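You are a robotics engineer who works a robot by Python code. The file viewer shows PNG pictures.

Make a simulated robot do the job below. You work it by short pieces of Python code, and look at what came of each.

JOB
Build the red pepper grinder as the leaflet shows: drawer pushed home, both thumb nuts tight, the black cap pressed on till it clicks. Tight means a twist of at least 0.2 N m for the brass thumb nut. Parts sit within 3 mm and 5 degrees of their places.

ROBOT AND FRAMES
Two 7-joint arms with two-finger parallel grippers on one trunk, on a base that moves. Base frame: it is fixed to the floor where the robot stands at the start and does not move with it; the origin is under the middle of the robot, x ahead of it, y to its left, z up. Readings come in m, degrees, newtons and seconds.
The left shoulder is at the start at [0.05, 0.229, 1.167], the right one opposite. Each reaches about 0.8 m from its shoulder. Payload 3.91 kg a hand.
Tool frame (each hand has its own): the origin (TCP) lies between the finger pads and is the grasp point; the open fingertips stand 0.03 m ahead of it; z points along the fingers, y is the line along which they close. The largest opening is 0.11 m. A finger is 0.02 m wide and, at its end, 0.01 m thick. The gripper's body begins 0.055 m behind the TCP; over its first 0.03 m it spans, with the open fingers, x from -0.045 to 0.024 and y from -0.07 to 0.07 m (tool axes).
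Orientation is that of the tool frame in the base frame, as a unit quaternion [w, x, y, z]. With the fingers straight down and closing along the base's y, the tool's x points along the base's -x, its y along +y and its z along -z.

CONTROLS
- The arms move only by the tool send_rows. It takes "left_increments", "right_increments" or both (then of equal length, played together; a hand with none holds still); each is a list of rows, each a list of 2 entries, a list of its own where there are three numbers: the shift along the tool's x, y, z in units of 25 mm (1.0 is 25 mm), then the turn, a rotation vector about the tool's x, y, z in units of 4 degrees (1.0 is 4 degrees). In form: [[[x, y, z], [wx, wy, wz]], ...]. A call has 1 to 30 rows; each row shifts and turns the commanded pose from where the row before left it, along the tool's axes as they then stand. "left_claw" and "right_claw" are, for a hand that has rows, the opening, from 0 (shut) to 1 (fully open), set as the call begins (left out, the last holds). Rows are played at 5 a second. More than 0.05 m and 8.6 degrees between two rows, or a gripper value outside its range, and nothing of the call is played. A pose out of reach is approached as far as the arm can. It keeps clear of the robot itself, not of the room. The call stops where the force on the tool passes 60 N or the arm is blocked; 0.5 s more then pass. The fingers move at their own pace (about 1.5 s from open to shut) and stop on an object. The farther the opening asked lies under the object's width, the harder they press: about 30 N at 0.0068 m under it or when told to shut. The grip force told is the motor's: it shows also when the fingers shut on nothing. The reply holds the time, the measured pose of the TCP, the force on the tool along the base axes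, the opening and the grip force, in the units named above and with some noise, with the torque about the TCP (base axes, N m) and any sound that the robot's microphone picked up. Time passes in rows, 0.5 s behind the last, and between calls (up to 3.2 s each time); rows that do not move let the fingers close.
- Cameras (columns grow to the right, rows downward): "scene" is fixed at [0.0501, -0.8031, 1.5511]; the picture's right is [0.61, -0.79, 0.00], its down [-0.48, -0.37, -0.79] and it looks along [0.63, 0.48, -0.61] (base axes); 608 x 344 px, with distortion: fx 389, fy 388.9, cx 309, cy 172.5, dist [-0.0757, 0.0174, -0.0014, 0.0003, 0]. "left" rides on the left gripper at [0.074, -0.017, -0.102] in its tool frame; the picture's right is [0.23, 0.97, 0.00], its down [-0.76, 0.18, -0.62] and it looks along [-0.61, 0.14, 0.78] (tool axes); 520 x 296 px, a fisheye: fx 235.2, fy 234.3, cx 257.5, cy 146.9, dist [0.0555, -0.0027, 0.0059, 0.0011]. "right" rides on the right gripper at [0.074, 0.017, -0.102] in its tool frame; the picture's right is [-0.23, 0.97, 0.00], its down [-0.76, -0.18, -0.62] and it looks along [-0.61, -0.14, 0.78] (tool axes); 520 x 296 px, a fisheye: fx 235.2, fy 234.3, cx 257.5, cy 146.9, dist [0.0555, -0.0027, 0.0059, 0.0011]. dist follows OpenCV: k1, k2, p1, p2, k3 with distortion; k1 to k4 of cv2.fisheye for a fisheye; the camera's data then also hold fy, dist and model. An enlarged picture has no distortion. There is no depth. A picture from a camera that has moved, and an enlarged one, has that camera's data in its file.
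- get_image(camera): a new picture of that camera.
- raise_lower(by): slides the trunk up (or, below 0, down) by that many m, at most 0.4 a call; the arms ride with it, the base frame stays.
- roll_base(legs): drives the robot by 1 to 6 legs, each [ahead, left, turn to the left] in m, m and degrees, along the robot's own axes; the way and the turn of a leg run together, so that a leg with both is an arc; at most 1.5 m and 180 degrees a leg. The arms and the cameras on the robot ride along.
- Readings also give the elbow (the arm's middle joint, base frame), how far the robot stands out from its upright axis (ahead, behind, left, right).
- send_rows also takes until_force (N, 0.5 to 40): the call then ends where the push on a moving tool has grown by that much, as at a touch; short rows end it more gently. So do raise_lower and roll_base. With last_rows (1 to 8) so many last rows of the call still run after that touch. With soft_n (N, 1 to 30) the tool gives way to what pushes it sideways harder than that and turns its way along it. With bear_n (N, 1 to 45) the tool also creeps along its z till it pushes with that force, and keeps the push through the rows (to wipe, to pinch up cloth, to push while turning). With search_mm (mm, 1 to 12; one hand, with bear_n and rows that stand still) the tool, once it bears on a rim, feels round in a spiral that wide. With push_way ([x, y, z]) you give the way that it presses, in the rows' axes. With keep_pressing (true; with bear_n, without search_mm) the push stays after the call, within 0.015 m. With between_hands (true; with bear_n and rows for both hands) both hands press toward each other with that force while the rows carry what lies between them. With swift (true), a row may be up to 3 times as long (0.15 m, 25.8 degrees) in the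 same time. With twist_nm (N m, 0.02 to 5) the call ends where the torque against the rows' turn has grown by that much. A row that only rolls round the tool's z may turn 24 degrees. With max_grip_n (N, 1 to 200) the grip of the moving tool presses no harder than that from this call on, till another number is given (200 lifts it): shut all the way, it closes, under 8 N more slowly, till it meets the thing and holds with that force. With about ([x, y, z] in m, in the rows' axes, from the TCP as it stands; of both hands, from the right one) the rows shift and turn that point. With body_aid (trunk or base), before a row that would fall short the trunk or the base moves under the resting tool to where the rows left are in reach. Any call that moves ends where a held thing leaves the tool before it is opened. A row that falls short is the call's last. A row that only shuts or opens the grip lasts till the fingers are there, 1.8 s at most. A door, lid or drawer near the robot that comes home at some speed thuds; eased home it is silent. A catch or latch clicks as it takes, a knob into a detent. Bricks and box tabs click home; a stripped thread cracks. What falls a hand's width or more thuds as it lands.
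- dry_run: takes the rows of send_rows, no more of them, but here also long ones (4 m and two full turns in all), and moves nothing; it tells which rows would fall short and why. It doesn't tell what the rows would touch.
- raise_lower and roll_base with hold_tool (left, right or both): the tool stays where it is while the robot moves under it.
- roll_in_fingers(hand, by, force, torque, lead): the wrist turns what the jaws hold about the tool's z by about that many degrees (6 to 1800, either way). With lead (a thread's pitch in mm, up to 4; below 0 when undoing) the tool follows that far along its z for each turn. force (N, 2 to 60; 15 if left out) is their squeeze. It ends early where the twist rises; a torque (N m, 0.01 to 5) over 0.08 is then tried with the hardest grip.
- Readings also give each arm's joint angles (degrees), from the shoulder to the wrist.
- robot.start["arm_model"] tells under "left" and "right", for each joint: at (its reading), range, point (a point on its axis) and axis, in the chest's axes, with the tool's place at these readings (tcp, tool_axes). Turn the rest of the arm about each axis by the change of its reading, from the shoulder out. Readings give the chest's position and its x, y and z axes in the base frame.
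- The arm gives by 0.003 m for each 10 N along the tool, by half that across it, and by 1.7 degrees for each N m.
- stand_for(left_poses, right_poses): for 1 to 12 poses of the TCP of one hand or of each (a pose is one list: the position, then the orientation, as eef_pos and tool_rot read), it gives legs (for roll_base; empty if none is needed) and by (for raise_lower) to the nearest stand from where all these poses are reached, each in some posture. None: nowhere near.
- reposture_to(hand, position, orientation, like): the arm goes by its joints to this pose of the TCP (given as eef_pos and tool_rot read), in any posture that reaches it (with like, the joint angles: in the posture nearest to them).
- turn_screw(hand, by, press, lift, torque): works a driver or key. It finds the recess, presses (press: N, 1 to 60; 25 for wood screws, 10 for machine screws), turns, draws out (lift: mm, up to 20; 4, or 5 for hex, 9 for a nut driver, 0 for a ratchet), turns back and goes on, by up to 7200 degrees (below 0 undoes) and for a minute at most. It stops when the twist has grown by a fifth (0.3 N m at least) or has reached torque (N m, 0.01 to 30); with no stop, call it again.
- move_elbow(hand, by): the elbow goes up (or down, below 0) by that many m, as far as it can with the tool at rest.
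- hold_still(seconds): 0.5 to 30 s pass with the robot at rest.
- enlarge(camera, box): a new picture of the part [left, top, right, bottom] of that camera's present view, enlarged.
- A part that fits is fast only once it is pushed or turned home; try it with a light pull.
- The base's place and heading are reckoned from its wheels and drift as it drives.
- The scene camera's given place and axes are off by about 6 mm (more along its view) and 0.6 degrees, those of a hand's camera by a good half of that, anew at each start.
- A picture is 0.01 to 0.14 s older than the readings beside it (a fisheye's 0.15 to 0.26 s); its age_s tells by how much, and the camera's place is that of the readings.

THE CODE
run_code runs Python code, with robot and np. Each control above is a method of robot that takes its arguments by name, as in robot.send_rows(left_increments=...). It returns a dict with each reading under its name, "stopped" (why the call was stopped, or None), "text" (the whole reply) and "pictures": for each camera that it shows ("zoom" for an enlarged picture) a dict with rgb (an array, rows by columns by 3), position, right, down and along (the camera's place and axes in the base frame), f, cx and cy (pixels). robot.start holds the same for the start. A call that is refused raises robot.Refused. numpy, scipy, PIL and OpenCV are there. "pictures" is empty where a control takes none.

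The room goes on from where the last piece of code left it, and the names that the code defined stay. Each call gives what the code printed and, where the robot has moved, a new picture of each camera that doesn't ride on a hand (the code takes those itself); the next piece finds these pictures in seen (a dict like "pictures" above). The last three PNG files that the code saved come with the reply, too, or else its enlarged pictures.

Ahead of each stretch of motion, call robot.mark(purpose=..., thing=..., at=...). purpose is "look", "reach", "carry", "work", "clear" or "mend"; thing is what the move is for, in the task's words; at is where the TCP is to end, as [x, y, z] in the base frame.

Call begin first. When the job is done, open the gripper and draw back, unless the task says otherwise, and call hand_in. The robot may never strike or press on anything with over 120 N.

Request:
begin()

```text
The code runs in /workdir/runs/start0.
t: 0.0
left_eef_pos: [0.3516, -0.0277, 1.134]
left_tool_rot: [0.0, 0.0, 1.0, 0.0]
left_contact_force: [1.0, -0.1, 0.1]
left_ft_torque: [0.02, -0.02, -0.02]
left_opening: 0.1102
left_gripper_force: 0.1
left_joint angles: [106.8, 10.5, -78.5, 99.2, -71.0, 101.2, -87.7]
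left_elbow: [0.3447, 0.2646, 1.26]
right_eef_pos: [0.3414, -0.3376, 1.1501]
right_tool_rot: [0.0, 0.0, 1.0, 0.0]
right_contact_force: [0.1, -0.8, 0.0]
right_ft_torque: [0.0, -0.01, 0.0]
right_opening: 0.1099
right_gripper_force: 0.0
right_joint angles: [-6.6, 118.8, 25.4, 116.3, -56.7, 91.7, -145.0]
right_elbow: [0.0855, -0.4982, 1.3203]
trunk travel left (down, up): [-0.387, 0.116]
robot x, y, heading: [-0.0012, -0.0004, -0.3]
stands out: [0.411, 0.295, 0.319, 0.571]
chest position: [-0.0006, -0.0003, 1.1673]
chest axes: [[1.0, 0.0, 0.0], [0.0, 1.0, 0.0], [0.0, 0.0, 1.0]]
at 0 s; pictures: scene
```

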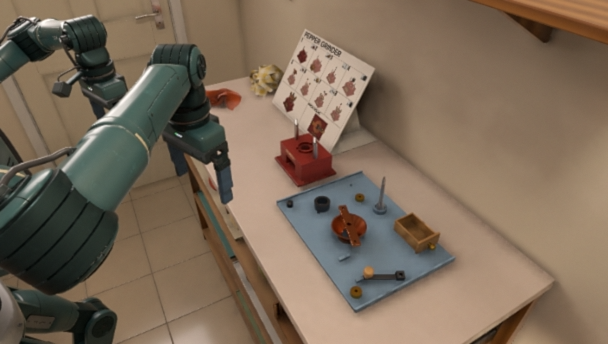

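```python
from PIL import Image
import cv2
def save(p,name,scale=1):
    im=Image.fromarray(np.asarray(p['rgb']).astype(np.uint8))
    if scale!=1: im=im.resize((int(im.width*scale),int(im.height*scale)),Image.LANCZOS)
    im.save(name)
print(robot.start.keys())
r=robot.enlarge(camera='scene',box=[265,20,385,155]); print(r['text']); z1=r['pictures']['zoom']; print({k:v for k,v in z1.items() if k!='rgb'}, z1['rgb'].shape); save(z1,'a.png')
r=robot.enlarge(camera='scene',box=[270,160,460,320]); z2=r['pictures']['zoom']; save(z2,'b.png')
r=robot.enlarge(camera='scene',box=[265,110,355,195]); z3=r['pictures']['zoom']; save(z3,'c.png')
print(robot.start['arm_model'])
```

```text
dict_keys(['stopped', 'text', 't', 'left_eef_pos', 'left_tool_rot', 'left_contact_force', 'left_ft_torque', 'left_opening', 'left_gripper_force', 'left_joint angles', 'left_elbow', 'right_eef_pos', 'right_tool_rot', 'right_contact_force', 'right_ft_torque', 'right_opening', 'right_gripper_force', 'right_joint angles', 'right_elbow', 'trunk travel left (down, up)', 'robot x, y, heading', 'stands out', 'chest position', 'chest axes', 'pictures', 'arm_model'])
2.52 times; it has an f, cx and cy of its own
{'position': array([ 0.0501, -0.8031,  1.5511]), 'right': array([ 0.6107, -0.7919,  0.    ]), 'down': array([-0.4817, -0.3715, -0.7937]), 'along': array([ 0.6285,  0.4847, -0.6083]), 'f': 981.8, 'cx': 262.9, 'cy': 389.7, 'age_s': 0.043} (346, 608, 3)
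{'left': {'at': [106.82, 10.54, -78.47, 99.22, -70.97, 101.21, -87.73], 'range': [[-66.0, 170.0], [-23.0, 147.0], [-147.0, 147.0], [2.0, 144.0], [-164.0, 164.0], [-115.0, 115.0], [-172.0, 172.0]], 'point': [[0.05, 0.1646, 0.0], [0.05, 0.229, 0.0], [0.1375, 0.246, 0.0265], [0.344, 0.2664, 0.093], [0.3593, 0.1729, 0.1181], [0.3514, -0.0271, 0.1578], [0.3514, -0.0271, 0.1028]], 'axis': [[0.0, -1.0, 0.0], [-0.2893, 0.0, 0.9572], [-0.9411, -0.1829, -0.2845], [0.3185, -0.1966, -0.9273], [0.0385, 0.9801, -0.1945], [0.9992, -0.0393, -0.0001], [0.0001, 0.0001, 1.0]], 'slides': [False, False, False, False, False, False, False], 'tcp': [0.3514, -0.0271, -0.0322], 'tool_axes': [[-1.0, -0.0003, 0.0001], [-0.0003, 1.0, -0.0001], [-0.0001, -0.0001, -1.0]]}, 'right': {'at': [-6.6, 118.76, 25.43, 116.3, -56.73, 91.72, -145.0], 'range': [[-66.0, 170.0], [-23.0, 147.0], [-147.0, 147.0], [2.0, 144.0], [-164.0, 164.0], [-115.0, 115.0], [-172.0, 172.0]], 'point': [[0.05, -0.1646, 0.0], [0.05, -0.229, 0.0], [0.0551, -0.3105, 0.0444], [0.086, -0.4966, 0.1536], [0.1739, -0.4555, 0.1674], [0.3409, -0.3384, 0.1736], [0.3409, -0.3384, 0.1186]], 'axis': [[0.0, -1.0, 0.0], [-0.9934, 0.0, 0.115], [0.0553, -0.8767, 0.4779], [-0.3355, 0.4345, 0.8359], [0.8186, 0.5736, 0.0303], [-0.5739, 0.8189, 0.0002], [0.0001, 0.0004, -1.0]], 'slides': [False, False, False, False, False, False, False], 'tcp': [0.3409, -0.3384, -0.0164], 'tool_axes': [[-1.0, -0.0003, -0.0001], [-0.0003, 1.0, 0.0004], [0.0001, 0.0004, -1.0]]}}
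at 0 s; pictures: a.png, b.png, c.png
```

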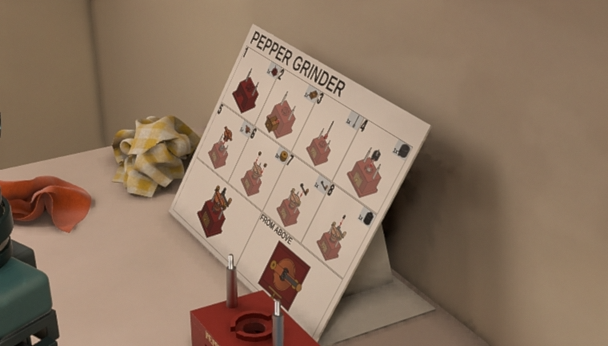

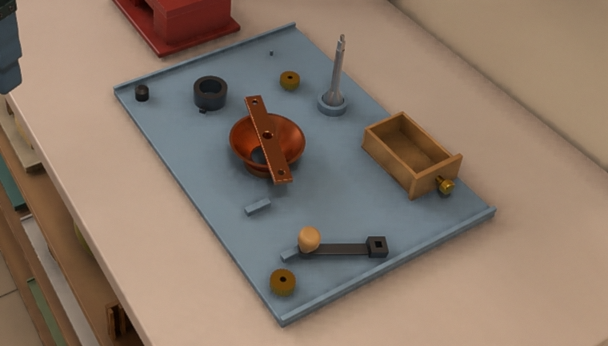

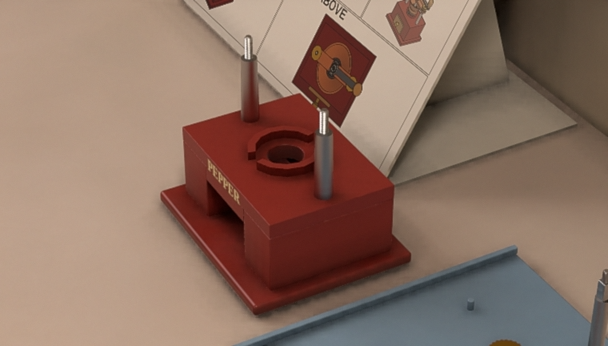

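```python
def zoom(cam,box):
    r=robot.enlarge(camera=cam,box=box); return r['pictures']['zoom']
ims=[]
for box in ([280,36,335,67],[310,45,365,76],[278,56,333,87],[325,66,380,97],[274,74,329,105],[305,85,360,116],[268,90,323,121],[295,108,350,139]):
    z=zoom('scene',box); ims.append(z['rgb'])
print([i.shape for i in ims])
def grid(ims,n):
    h=max(i.shape[0] for i in ims); w=max(i.shape[1] for i in ims)
    rows=(len(ims)+n-1)//n
    o=np.zeros((rows*h,n*w,3),np.uint8)
    for k,i in enumerate(ims):
        o[(k//n)*h:(k//n)*h+i.shape[0],(k%n)*w:(k%n)*w+i.shape[1]]=i
    return o
Image.fromarray(grid(ims[:4],2)).save('a.png')
Image.fromarray(grid(ims[4:],2)).save('b.png')
l=robot.get_image(camera='left')['pictures']['left']; rr=robot.get_image(camera='right')['pictures']['right']
print({k:v for k,v in l.items() if k!='rgb'})
Image.fromarray(grid([l['rgb'],rr['rgb']],1)).resize((1040,1184),Image.LANCZOS).save('c.png')
```

```text
[(346, 608, 3), (346, 608, 3), (346, 608, 3), (346, 608, 3), (346, 608, 3), (346, 608, 3), (346, 608, 3), (346, 608, 3)]
{'position': array([ 0.277 , -0.0433,  1.2351]), 'right': array([-2.261e-01,  9.741e-01, -2.000e-04]), 'down': array([0.7606, 0.1767, 0.6247]), 'along': array([ 0.6086,  0.1411, -0.7808]), 'f': 235.2, 'cx': 257.5, 'cy': 146.9, 'fy': 234.3, 'dist': array([ 0.0555, -0.0027,  0.0059,  0.0011]), 'model': 'fisheye', 'age_s': 0.216}
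at 0 s; pictures: a.png, b.png, c.png
```

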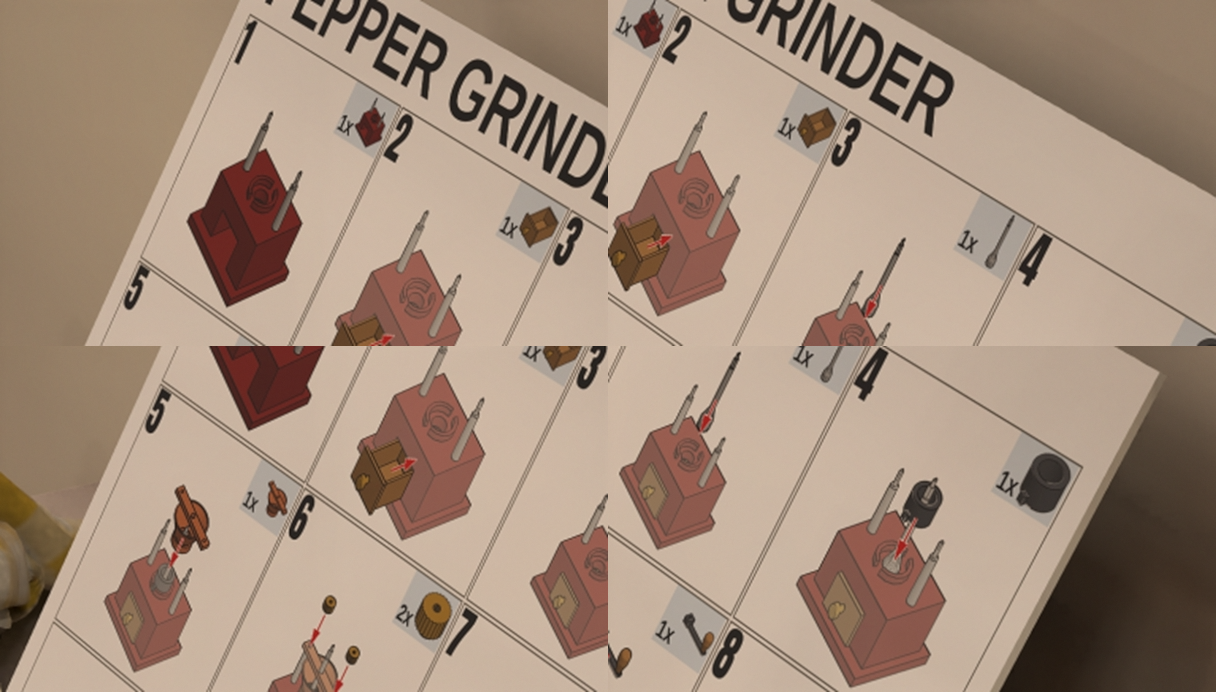

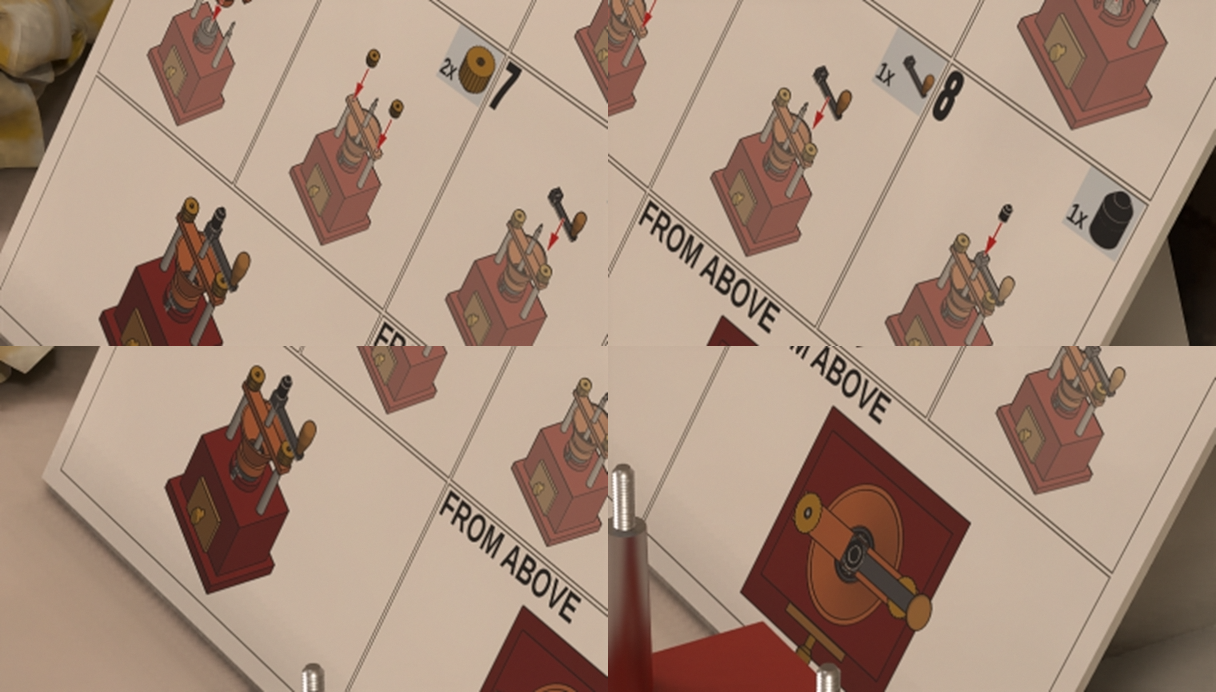

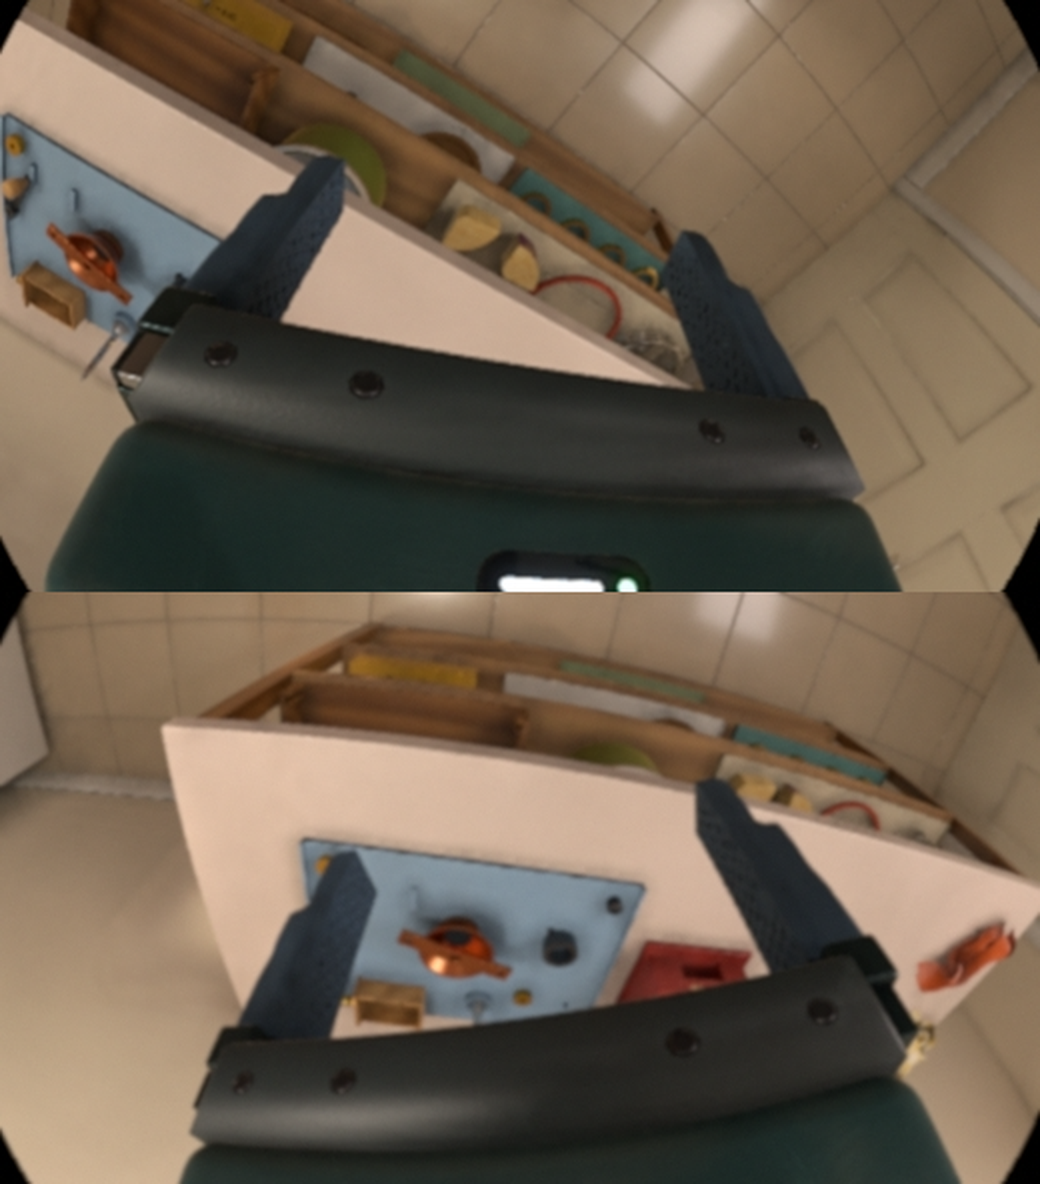

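```python
def zc(cam,cx,cy,w):
    h=w*346/608
    return zoom(cam,[cx-w/2,cy-h/2,cx+w/2,cy+h/2])
Z={}
for n,(cx,cy,w) in dict(body=(305,152,130),bodytop=(305,147,60),shaft=(381,195,80),ring=(322,204,45),hopper=(349,226,85),drawer=(417,233,85),crank=(380,277,70),nut1=(356,292,40),nut2=(360,197,40),cap=(290,203,40)).items():
    Z[n]=zc('scene',cx,cy,w)
Image.fromarray(grid([Z[n]['rgb'] for n in ['body','bodytop','shaft','ring']],2)).save('a.png')
Image.fromarray(grid([Z[n]['rgb'] for n in ['hopper','drawer','crank','nut1','nut2','cap']],2)).save('b.png')
for n in Z: print(n,Z[n]['f'],Z[n]['cx'],Z[n]['cy'],Z[n]['along'])
```

```text
body 1809.9 322.7 268.4 [ 0.6285  0.4847 -0.6083]
bodytop 3922.3 344.1 430.4 [ 0.6285  0.4847 -0.6083]
shaft 2923.3 -240.3 1.8 [ 0.6285  0.4847 -0.6083]
ring 5234.2 128.8 -252.3 [ 0.6285  0.4847 -0.6083]
hopper 2747.0 19.6 -207.2 [ 0.6285  0.4847 -0.6083]
drawer 2703.8 -455.5 -253.4 [ 0.6285  0.4847 -0.6083]
crank 3261.8 -298.5 -713.1 [ 0.6285  0.4847 -0.6083]
nut1 5675.1 -388.6 -1588.8 [ 0.6285  0.4847 -0.6083]
nut2 5738.2 -450.0 -189.5 [ 0.6285  0.4847 -0.6083]
cap 5738.2 584.2 -277.9 [ 0.6285  0.4847 -0.6083]
at 0 s; pictures: a.png, b.png
```

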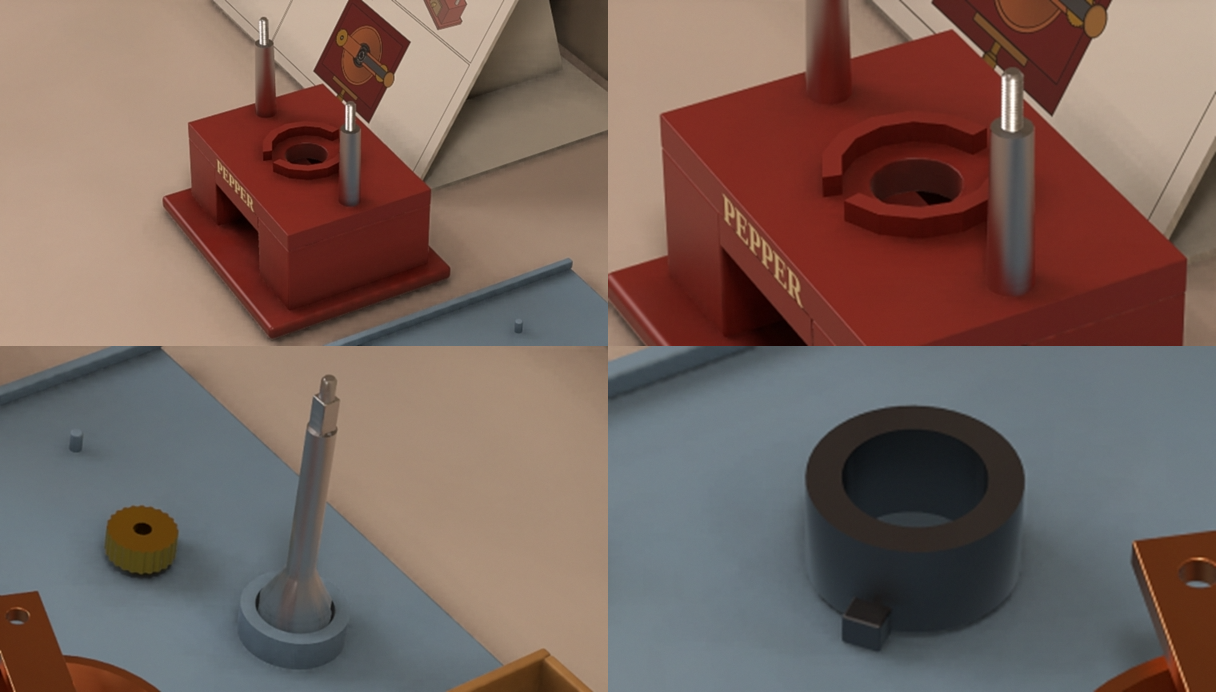

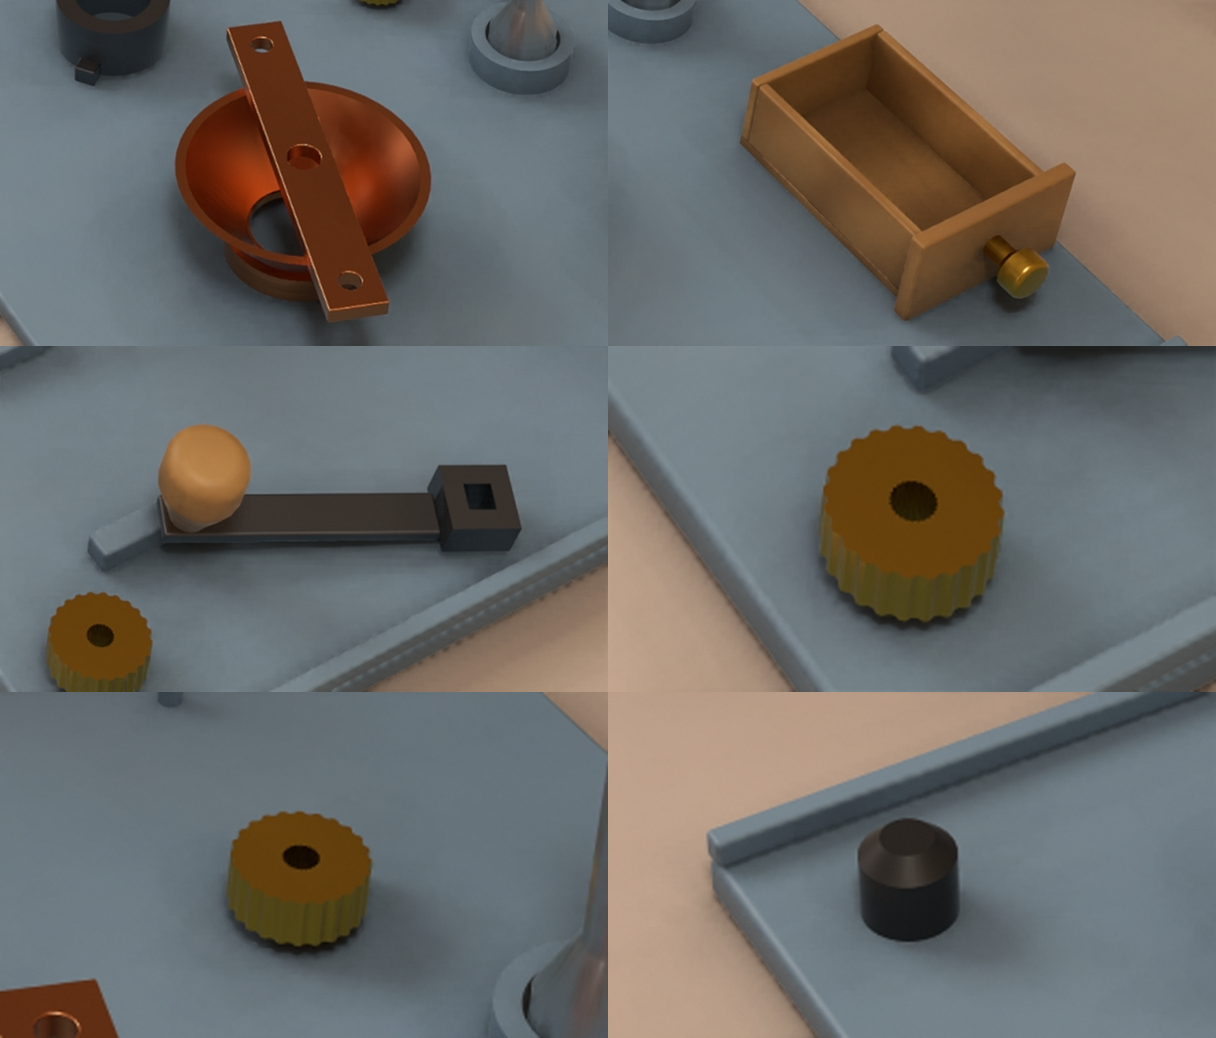

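```python
def zc(cam,cx,cy,w):
    h=w*(346/608 if cam=='scene' else 296/520)
    return zoom(cam,[cx-w/2,cy-h/2,cx+w/2,cy+h/2])
R1=zc('right',235,175,130); R2=zc('right',320,180,120); L1=zc('left',50,125,100); L2=zc('left',50,85,100)
for z in (R1,R2,L1,L2): print({k:v for k,v in z.items() if k!='rgb'}, z['rgb'].shape)
def up(a,s=2): return np.array(Image.fromarray(a).resize((int(a.shape[1]*s),int(a.shape[0]*s)),Image.LANCZOS))
Image.fromarray(up(R1['rgb'])).save('a.png');Image.fromarray(up(R2['rgb'])).save('b.png');Image.fromarray(up(L1['rgb'])).save('c.png')
```

```text
{'position': array([ 0.2683, -0.3205,  1.2523]), 'right': array([ 2.263e-01,  9.740e-01, -2.000e-04]), 'down': array([ 0.7616, -0.1768,  0.6234]), 'along': array([ 0.6072, -0.1412, -0.7819]), 'f': 892.8, 'cx': 353.5, 'cy': 145.5, 'age_s': 0.194} (520, 520, 3)
{'position': array([ 0.2683, -0.3205,  1.2523]), 'right': array([ 2.263e-01,  9.740e-01, -2.000e-04]), 'down': array([ 0.7616, -0.1768,  0.6234]), 'along': array([ 0.6072, -0.1412, -0.7819]), 'f': 915.7, 'cx': -9.7, 'cy': 116.1, 'age_s': 0.194} (520, 520, 3)
{'position': array([ 0.277 , -0.0433,  1.2351]), 'right': array([-2.261e-01,  9.741e-01, -2.000e-04]), 'down': array([0.7606, 0.1767, 0.6247]), 'along': array([ 0.6086,  0.1411, -0.7808]), 'f': 560.6, 'cx': 949.6, 'cy': 341.2, 'age_s': 0.216} (520, 520, 3)
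{'position': array([ 0.277 , -0.0433,  1.2351]), 'right': array([-2.261e-01,  9.741e-01, -2.000e-04]), 'down': array([0.7606, 0.1767, 0.6247]), 'along': array([ 0.6086,  0.1411, -0.7808]), 'f': 519.2, 'cx': 920.6, 'cy': 464.8, 'age_s': 0.216} (520, 520, 3)
at 0 s; pictures: a.png, b.png, c.png
```

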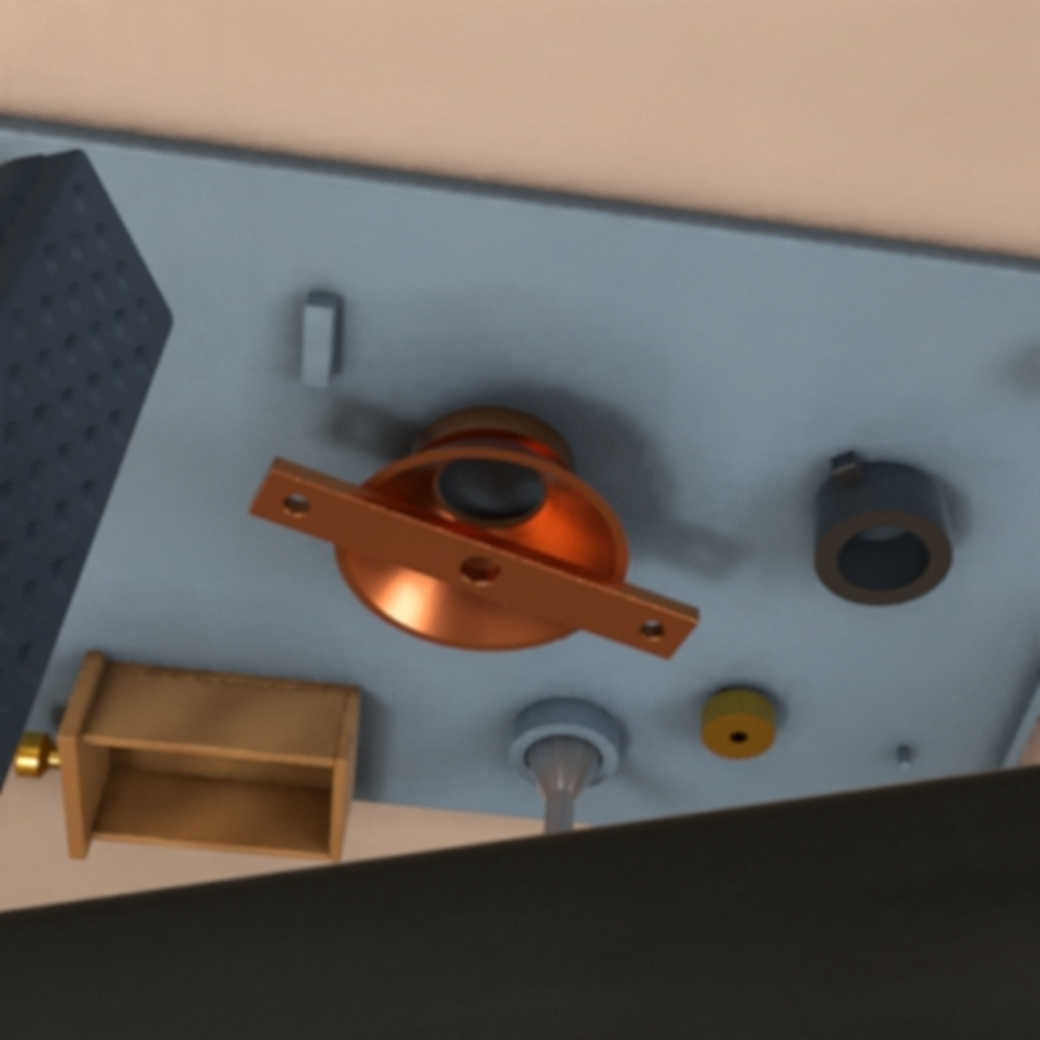

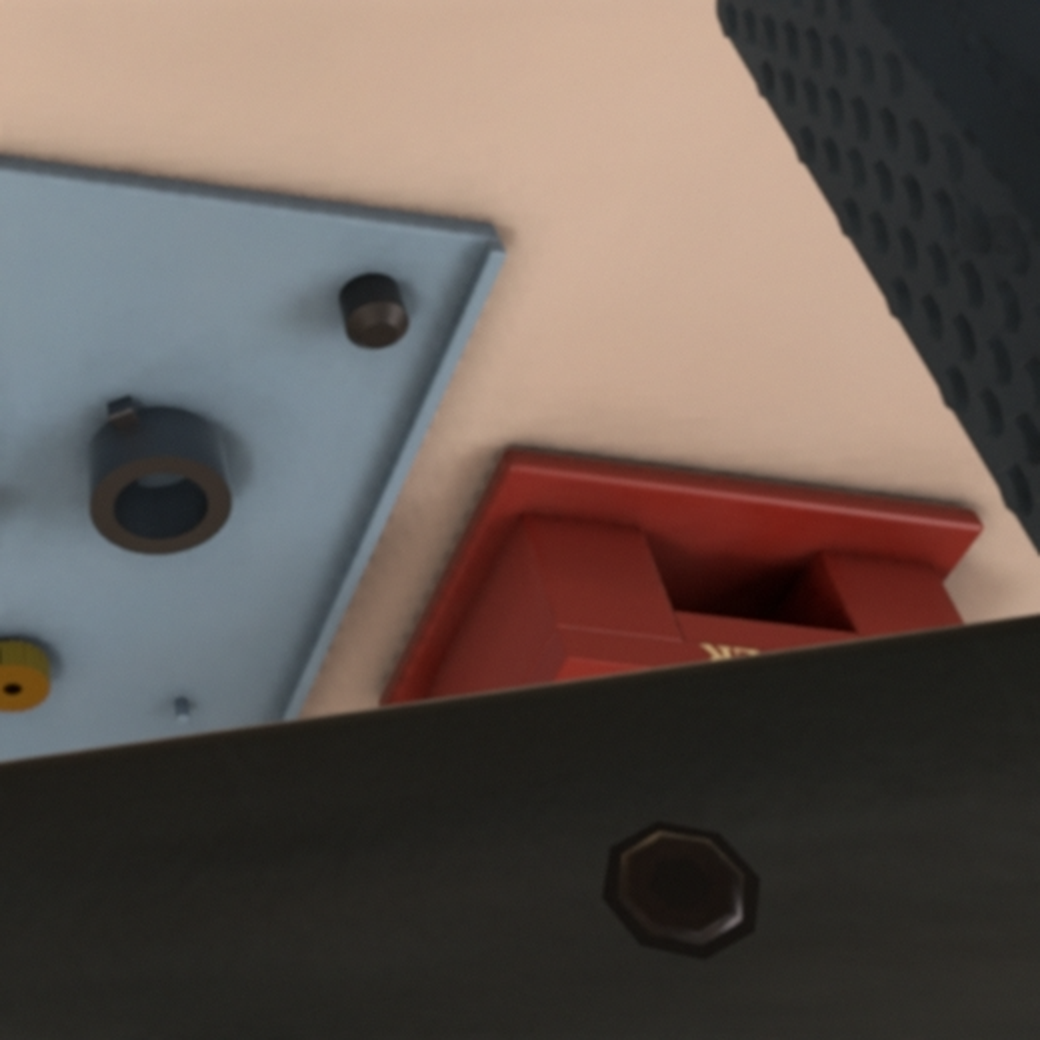

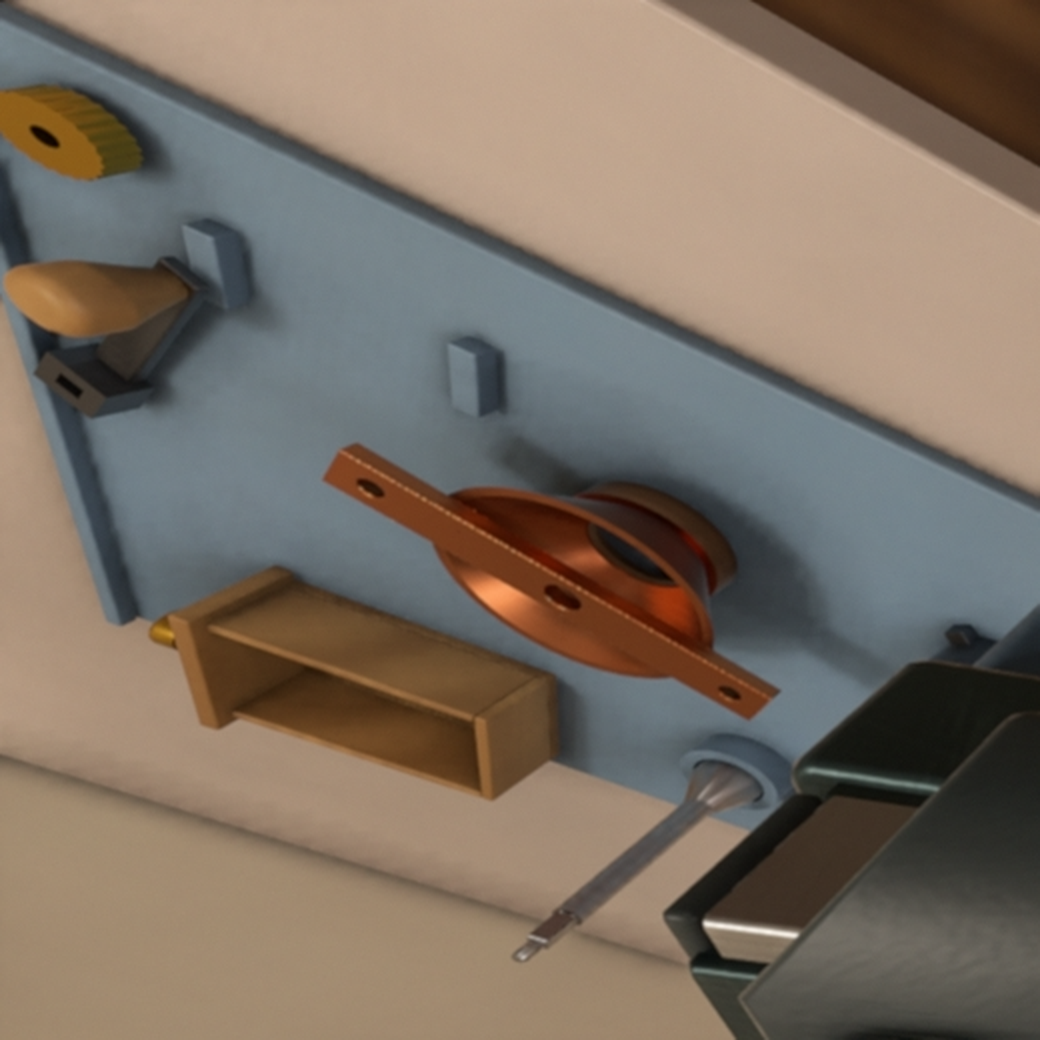

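```python
np.set_printoptions(precision=4,suppress=True,linewidth=150)
def ray(p,u,v):
    if 'dist' in p and p.get('dist') is not None:
        K=np.array([[p['f'],0,p['cx']],[0,p.get('fy',p['f']),p['cy']],[0,0,1]])
        pt=np.array([[[u,v]]],float)
        if p.get('model')=='fisheye': x,y=cv2.fisheye.undistortPoints(pt,K,np.array(p['dist'],float))[0,0]
        else: x,y=cv2.undistortPoints(pt,K,np.array(p['dist'],float))[0,0]
    else:
        x=(u-p['cx'])/p['f']; y=(v-p['cy'])/p['f']
    d=np.array(p['along'])+x*np.array(p['right'])+y*np.array(p['down'])
    return np.array(p['position'],float), d/np.linalg.norm(d)
def proj(p,X):
    X=np.atleast_2d(X)-np.array(p['position'])
    c=np.stack([X@p['right'],X@p['down'],X@p['along']],1)
    if 'dist' in p and p.get('dist') is not None:
        K=np.array([[p['f'],0,p['cx']],[0,p.get('fy',p['f']),p['cy']],[0,0,1]])
        if p.get('model')=='fisheye': return cv2.fisheye.projectPoints(c[None],np.zeros(3),np.zeros(3),K,np.array(p['dist'],float))[0][0]
        return cv2.projectPoints(c,np.zeros(3),np.zeros(3),K,np.array(p['dist'],float))[0][:,0]
    return np.stack([p['cx']+p['f']*c[:,0]/c[:,2],p['cy']+p['f']*c[:,1]/c[:,2]],1)
def tri(*obs):
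    A=np.zeros((3,3));b=np.zeros(3);rs=[ray(*o) for o in obs]
    for o,d in rs:
        M=np.eye(3)-np.outer(d,d);A+=M;b+=M@o
    X=np.linalg.solve(A,b)
    return X,[round(float(np.linalg.norm(np.cross(X-o,d)))*1000,1) for o,d in rs]
def onz(p,u,v,z):
    o,d=ray(p,u,v); return o+d*(z-o[2])/d[2]
h=lambda u,v:((u+.5)/2-.5,(v+.5)/2-.5)
OBS={
'hopC':[(Z['hopper'],304,156),(R1,*h(480,570)),(L1,*h(562,597))],
'hopA':[(Z['hopper'],350.5,280),(R1,*h(296,505)),(L1,*h(370,488))],
'hopB':[(Z['hopper'],262,44),(R1,*h(652,630)),(L1,*h(729,693))],
'nut2':[(Z['nut2'],301,857-692),(R1,*h(738.5,737))],
'nut1':[(Z['nut1'],913-608,500-346),(L1,*h(44,136))],
'ring':[(Z['ring'],915-608,478-346),(R1,*h(883,558))],
'cap':[(Z['cap'],908-608,837-692),(R2,*h(377,330))],
'crankhole':[(Z['crank'],479,496-346),(L1,*h(69,385))],
'shafttip':[(Z['shaft'],329,378-346),(L1,*h(518,958))],
'pin':[(Z['shaft'],76,433-346),(R1,*h(905,763))],
'drawer_bl':[(Z['drawer'],754-608,82),(R1,*h(351,763)),(L1,*h(487,718))],
'drawer_br':[(Z['drawer'],879-608,25),(R1,*h(341,861)),(L1,*h(494,799))],
}
for n,o in OBS.items(): print(n,*tri(*o))
for n in ['hopC','hopA','hopB']:
    o=OBS[n]; print(n,tri(o[0],o[1]),tri(o[0],o[2]),tri(o[1],o[2]))
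```

```text
hopC [ 0.6273 -0.4758  0.8921] [2.6, 6.1, 7.9]
hopA [ 0.5899 -0.518   0.892 ] [2.3, 6.0, 7.8]
hopB [ 0.6648 -0.4338  0.892 ] [2.7, 5.9, 7.6]
nut2 [ 0.7658 -0.4257  0.8607] [2.1, 2.1]
nut1 [ 0.4929 -0.5824  0.8623] [5.0, 5.0]
ring [ 0.6816 -0.3607  0.8674] [1.3, 1.3]
cap [ 0.6325 -0.2891  0.8609] [0.1, 0.1]
crankhole [ 0.5886 -0.6375  0.8621] [4.6, 4.6]
shafttip [ 0.7549 -0.4925  0.9606] [4.1, 4.1]
pin [ 0.8052 -0.3726  0.8526] [1.6, 1.6]
drawer_bl [ 0.7176 -0.5523  0.88  ] [2.1, 8.1, 8.5]
drawer_br [ 0.7706 -0.5748  0.8803] [1.9, 7.2, 7.9]
hopC (array([ 0.634 , -0.4749,  0.8906]), [1.8, 1.8]) (array([ 0.6251, -0.4775,  0.8906]), [5.0, 5.0]) (array([ 0.6194, -0.4697,  0.8984]), [6.5, 6.5])
hopA (array([ 0.5958, -0.5175,  0.8911]), [1.8, 1.8]) (array([ 0.5875, -0.5194,  0.8907]), [4.8, 4.8]) (array([ 0.5833, -0.5117,  0.8979]), [6.5, 6.5])
hopB (array([ 0.6723, -0.4323,  0.8899]), [1.7, 1.7]) (array([ 0.6629, -0.4358,  0.8904]), [4.8, 4.8]) (array([ 0.6558, -0.4282,  0.8987]), [6.1, 6.1])
at 0 s; pictures: none, as the robot has not moved
```

```python
S0=robot.get_image(camera='scene')['pictures']['scene']
print({k:v for k,v in S0.items() if k!='rgb'})
save(S0,'a.png',2.5)
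for i in range(4):
    r=robot.get_image(camera='right'); p=r['pictures']['right']; print(p['position'],p['along'],[k for k in r.keys()])
print(tri((Z['body'],272,330),(R2,*h(510,460))), tri((Z['body'],164,198),(R2,*h(980,527))), tri((Z['body'],289,236),(R2,*h(569,658))))
for n,(u,v) in dict(tr=(554,279),tl=(248,77),f1=(308,343),f2=(200,165)).items(): print(n,onz(S0,u,v,0.84))
print(onz(rr,82,66,0.84),onz(rr,519,146,0.84),onz(rr,260,78,0.84))
for n,(u,v) in dict(a=(277,203),b=(362,172),c=(455,258),d=(355,310)).items(): print(n,onz(S0,u,v,0.848))
for n,(u,v) in dict(a=(164,198),b=(272,330),c=(450,268)).items(): print(n,onz(Z['body'],u,v,0.848))
for n,(u,v) in dict(a=(189,122),b=(289,236),c=(430,188),d=(323,84)).items(): print(n,onz(Z['body'],u,v,0.9))
```

```text
{'position': array([ 0.0501, -0.8031,  1.5511]), 'right': array([ 0.6107, -0.7919,  0.    ]), 'down': array([-0.4817, -0.3715, -0.7937]), 'along': array([ 0.6285,  0.4847, -0.6083]), 'f': 389.0, 'cx': 309.0, 'cy': 172.5, 'fy': 388.9, 'dist': array([-0.0757,  0.0174, -0.0014,  0.0003,  0.    ]), 'model': 'radial', 'age_s': 0.043}
[ 0.2683 -0.3205  1.2523] [ 0.6072 -0.1412 -0.7819] ['stopped', 'text', 'taken', 'pictures']
[ 0.2683 -0.3205  1.2523] [ 0.6072 -0.1412 -0.7819] ['stopped', 'text', 'taken', 'pictures']
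[ 0.2683 -0.3205  1.2523] [ 0.6072 -0.1412 -0.7819] ['stopped', 'text', 'taken', 'pictures']
[ 0.2683 -0.3205  1.2523] [ 0.6072 -0.1412 -0.7819] ['stopped', 'text', 'taken', 'pictures']
(array([ 0.7138, -0.2519,  0.8428]), [0.2, 0.2]) (array([ 0.7813, -0.103 ,  0.8411]), [0.9, 0.9]) (array([ 0.7346, -0.2498,  0.9034]), [1.7, 1.7])
tr [ 0.8088 -0.9201  0.84  ]
tl [1.1729 0.4063 0.84  ]
f1 [ 0.3548 -0.5656  0.84  ]
f2 [0.6085 0.0545 0.84  ]
[ 0.297  -0.7001  0.84  ] [0.788  0.4819 0.84  ] [ 0.4299 -0.3534  0.84  ]
a [ 0.6166 -0.2571  0.848 ]
b [ 0.8749 -0.3665  0.848 ]
c [ 0.7244 -0.7134  0.848 ]
d [ 0.4671 -0.6005  0.848 ]
a [ 0.773  -0.1108  0.848 ]
b [ 0.7086 -0.2561  0.848 ]
c [ 0.8265 -0.307   0.848 ]
a [ 0.7948 -0.1171  0.9   ]
b [ 0.7359 -0.2484  0.9   ]
c [ 0.8297 -0.287   0.9   ]
d [ 0.8867 -0.1582  0.9   ]
at 0 s; pictures: a.png
```

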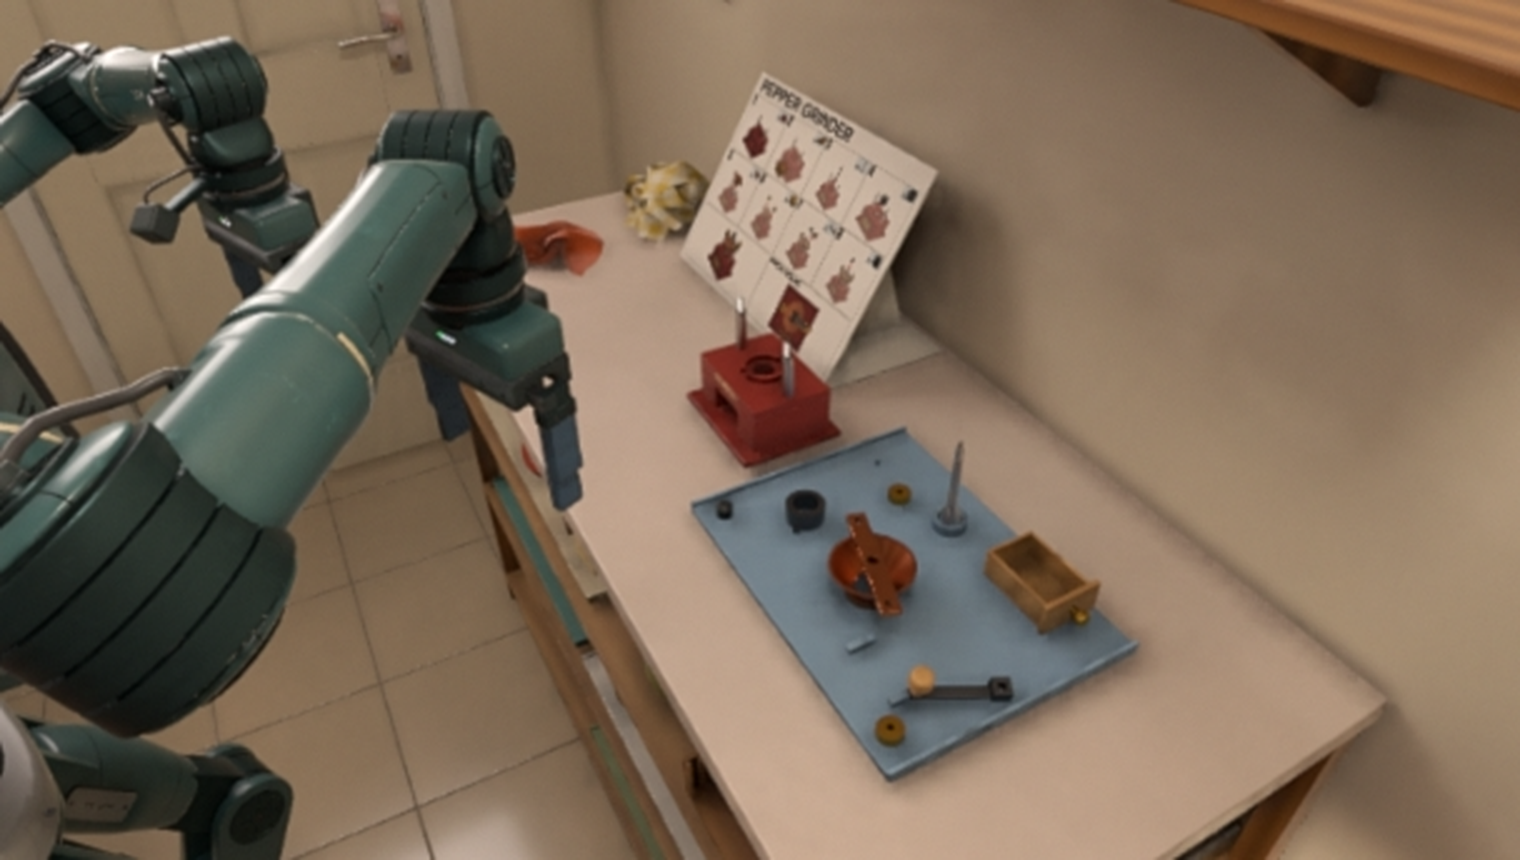

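```python
from scipy.spatial.transform import Rotation as Rot
from scipy.optimize import least_squares
TH=-23.6
def Rz(a): return Rot.from_euler('z',a,degrees=True).as_matrix()
def Rx(a): return Rot.from_euler('x',a,degrees=True).as_matrix()
def Ry(a): return Rot.from_euler('y',a,degrees=True).as_matrix()
R0=np.diag([-1.,1,-1])
def T2B(p): return Rz(TH)@np.array(p,float)
def B2T(p): return Rz(-TH)@np.array(p,float)
def down(yawT): return Rz(TH+yawT)@R0
def quat(R):
    q=Rot.from_matrix(R).as_quat(); return [float(q[3]),float(q[0]),float(q[1]),float(q[2])]
def q2R(q): return Rot.from_quat([q[1],q[2],q[3],q[0]]).as_matrix()
def pose(pT,R): return [float(x) for x in T2B(pT)]+quat(R)
for n,o in OBS.items(): print(n,B2T(tri(*o)[0]))
rp=[pose([0.90,-0.28,0.885],down(-90)),pose([0.895,-0.149,0.96],down(180)),pose([0.895,-0.149,1.03],down(180)),pose([0.875,-0.084,0.88],down(180)),pose([0.684,-0.336,0.88],down(180)),pose([0.824,0.139,1.09],down(180)),pose([0.824,0.195,1.02],down(180)),pose([0.68,0.139,0.885],down(180)),pose([0.695,-0.012,0.88],down(180))]
r=robot.stand_for(right_poses=rp); print(r)
r=robot.stand_for(left_poses=rp); print(r)
r=robot.stand_for(right_poses=rp,left_poses=[pose([0.80,0.22,0.92],Rz(TH)@Rx(-50)@Rz(90)@R0)]); print(r)
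```

```text
hopC [ 0.7653 -0.1849  0.8921]
hopA [ 0.748  -0.2385  0.892 ]
hopB [ 0.7829 -0.1313  0.892 ]
nut2 [ 0.8722 -0.0836  0.8607]
nut1 [ 0.6849 -0.3363  0.8623]
ring [ 0.769  -0.0577  0.8674]
cap [ 0.6954 -0.0117  0.8609]
crankhole [ 0.7946 -0.3485  0.8621]
shafttip [ 0.8889 -0.1491  0.9606]
pin [ 0.887  -0.0191  0.8526]
drawer_bl [ 0.8787 -0.2188  0.88  ]
drawer_br [ 0.9362 -0.2182  0.8803]
{'stopped': None, 'text': 'legs: [[0.15, -0.225, 0.0], [0.0, 0.0, 60.0]]\nby: 0.0', 'legs': [[0.15, -0.225, 0.0], [0.0, 0.0, 60.0]], 'by': 0.0, 'pictures': {}}
{'stopped': None, 'text': 'legs: [[0.15, -0.225, 0.0], [0.0, 0.0, -90.0]]\nby: 0.0', 'legs': [[0.15, -0.225, 0.0], [0.0, 0.0, -90.0]], 'by': 0.0, 'pictures': {}}
{'stopped': None, 'text': 'legs: None\nby: None', 'legs': None, 'by': None, 'pictures': {}}
at 0 s; pictures: scene
```

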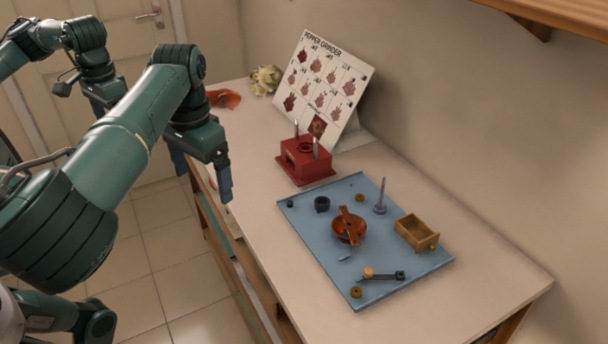

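```python
def onX(p,u,v,X):
    o,d=ray(p,u,v); o=B2T(o); d=B2T(d); return o+d*(X-o[0])/d[0]
print('bracket low',onX(S0,546,42,1.115),'bracket top wall',onX(S0,552,27,1.115))
b=onX(S0,552,27,1.115)
print('shelf front edge',B2T(onz(S0,472,0,b[2])),B2T(onz(S0,607,43,b[2])))
o,d=ray(S0,501,11);o=B2T(o);d=B2T(d);print('bracket front',o+d*(b[1]-o[1])/d[1])
for z in (1.3,1.35,1.4): print(z,B2T(onz(S0,472,0,z)),B2T(onz(S0,607,43,z)))
o,d=ray(S0,117,320)
for y in (-0.1,0,0.1): print('knee',o+d*(y-o[1])/d[1])
print('leaflet bottom',B2T(onz(S0,272,103,.835)),B2T(onz(S0,331,155,.835)))
for (u,v,Y) in ((305,29,B2T(onz(S0,272,103,.835))[1]),(375,68,B2T(onz(S0,331,155,.835))[1])):
    o,d=ray(S0,u,v);o=B2T(o);d=B2T(d);print('leaflet top',o+d*(Y-o[1])/d[1])
AM=robot.start['arm_model']
def fk(hand,q,full=False):
    m=AM[hand];R=np.eye(3);t=np.zeros(3);pts=[]
    for i in range(7):
        a=np.array(m['axis'][i]);a=a/np.linalg.norm(a);p=np.array(m['point'][i])
        pts.append(R@p+t)
        Ri=Rot.from_rotvec(a*np.radians(q[i]-m['at'][i])).as_matrix()
        t=R@(p-Ri@p)+t;R=R@Ri
    P=R@np.array(m['tcp'])+t;RR=R@np.array(m['tool_axes']).T
    return (P,RR,pts) if full else (P,RR)
for e in (2,10,20,30,40,50,60):
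    q=list(AM['right']['at']);q[3]=e;P,RR,pts=fk('right',q,True);print(e,np.linalg.norm(pts[5]-pts[1]))
z=zoom('scene',[0,220,220,344]);save(z,'a.png',1.5)
z=zoom('scene',[420,0,608,107]);save(z,'b.png',1.5)
z=zoom('scene',[130,90,290,210]);save(z,'c.png',1.5)
```

```text
bracket low [ 1.115  -0.2991  1.3104] bracket top wall [ 1.115  -0.3006  1.3395]
shelf front edge [ 1.1298 -0.0906  1.3395] [ 1.1243 -0.4005  1.3395]
bracket front [ 0.9497 -0.3006  1.3862]
1.3 [1.2721 0.0261 1.3   ] [ 1.2656 -0.3416  1.3   ]
1.35 [ 1.092  -0.1216  1.35  ] [ 1.0867 -0.4161  1.35  ]
1.4 [ 0.9118 -0.2694  1.4   ] [ 0.9079 -0.4906  1.4   ]
knee [ 0.1725 -0.1     0.6805]
knee [ 0.1899 -0.      0.5567]
knee [0.2073 0.1    0.4328]
leaflet bottom [0.9062 0.5703 0.835 ] [0.9235 0.1503 0.835 ]
leaflet top [1.0563 0.5703 1.1036]
leaflet top [1.0655 0.1503 1.1011]
2 0.6106043362010449
10 0.6111660280269176
20 0.6076831566498392
30 0.5995767129683726
40 0.5869084441335263
50 0.5697748508546894
60 0.5483064613311004
at 0 s; pictures: a.png, b.png, c.png
```

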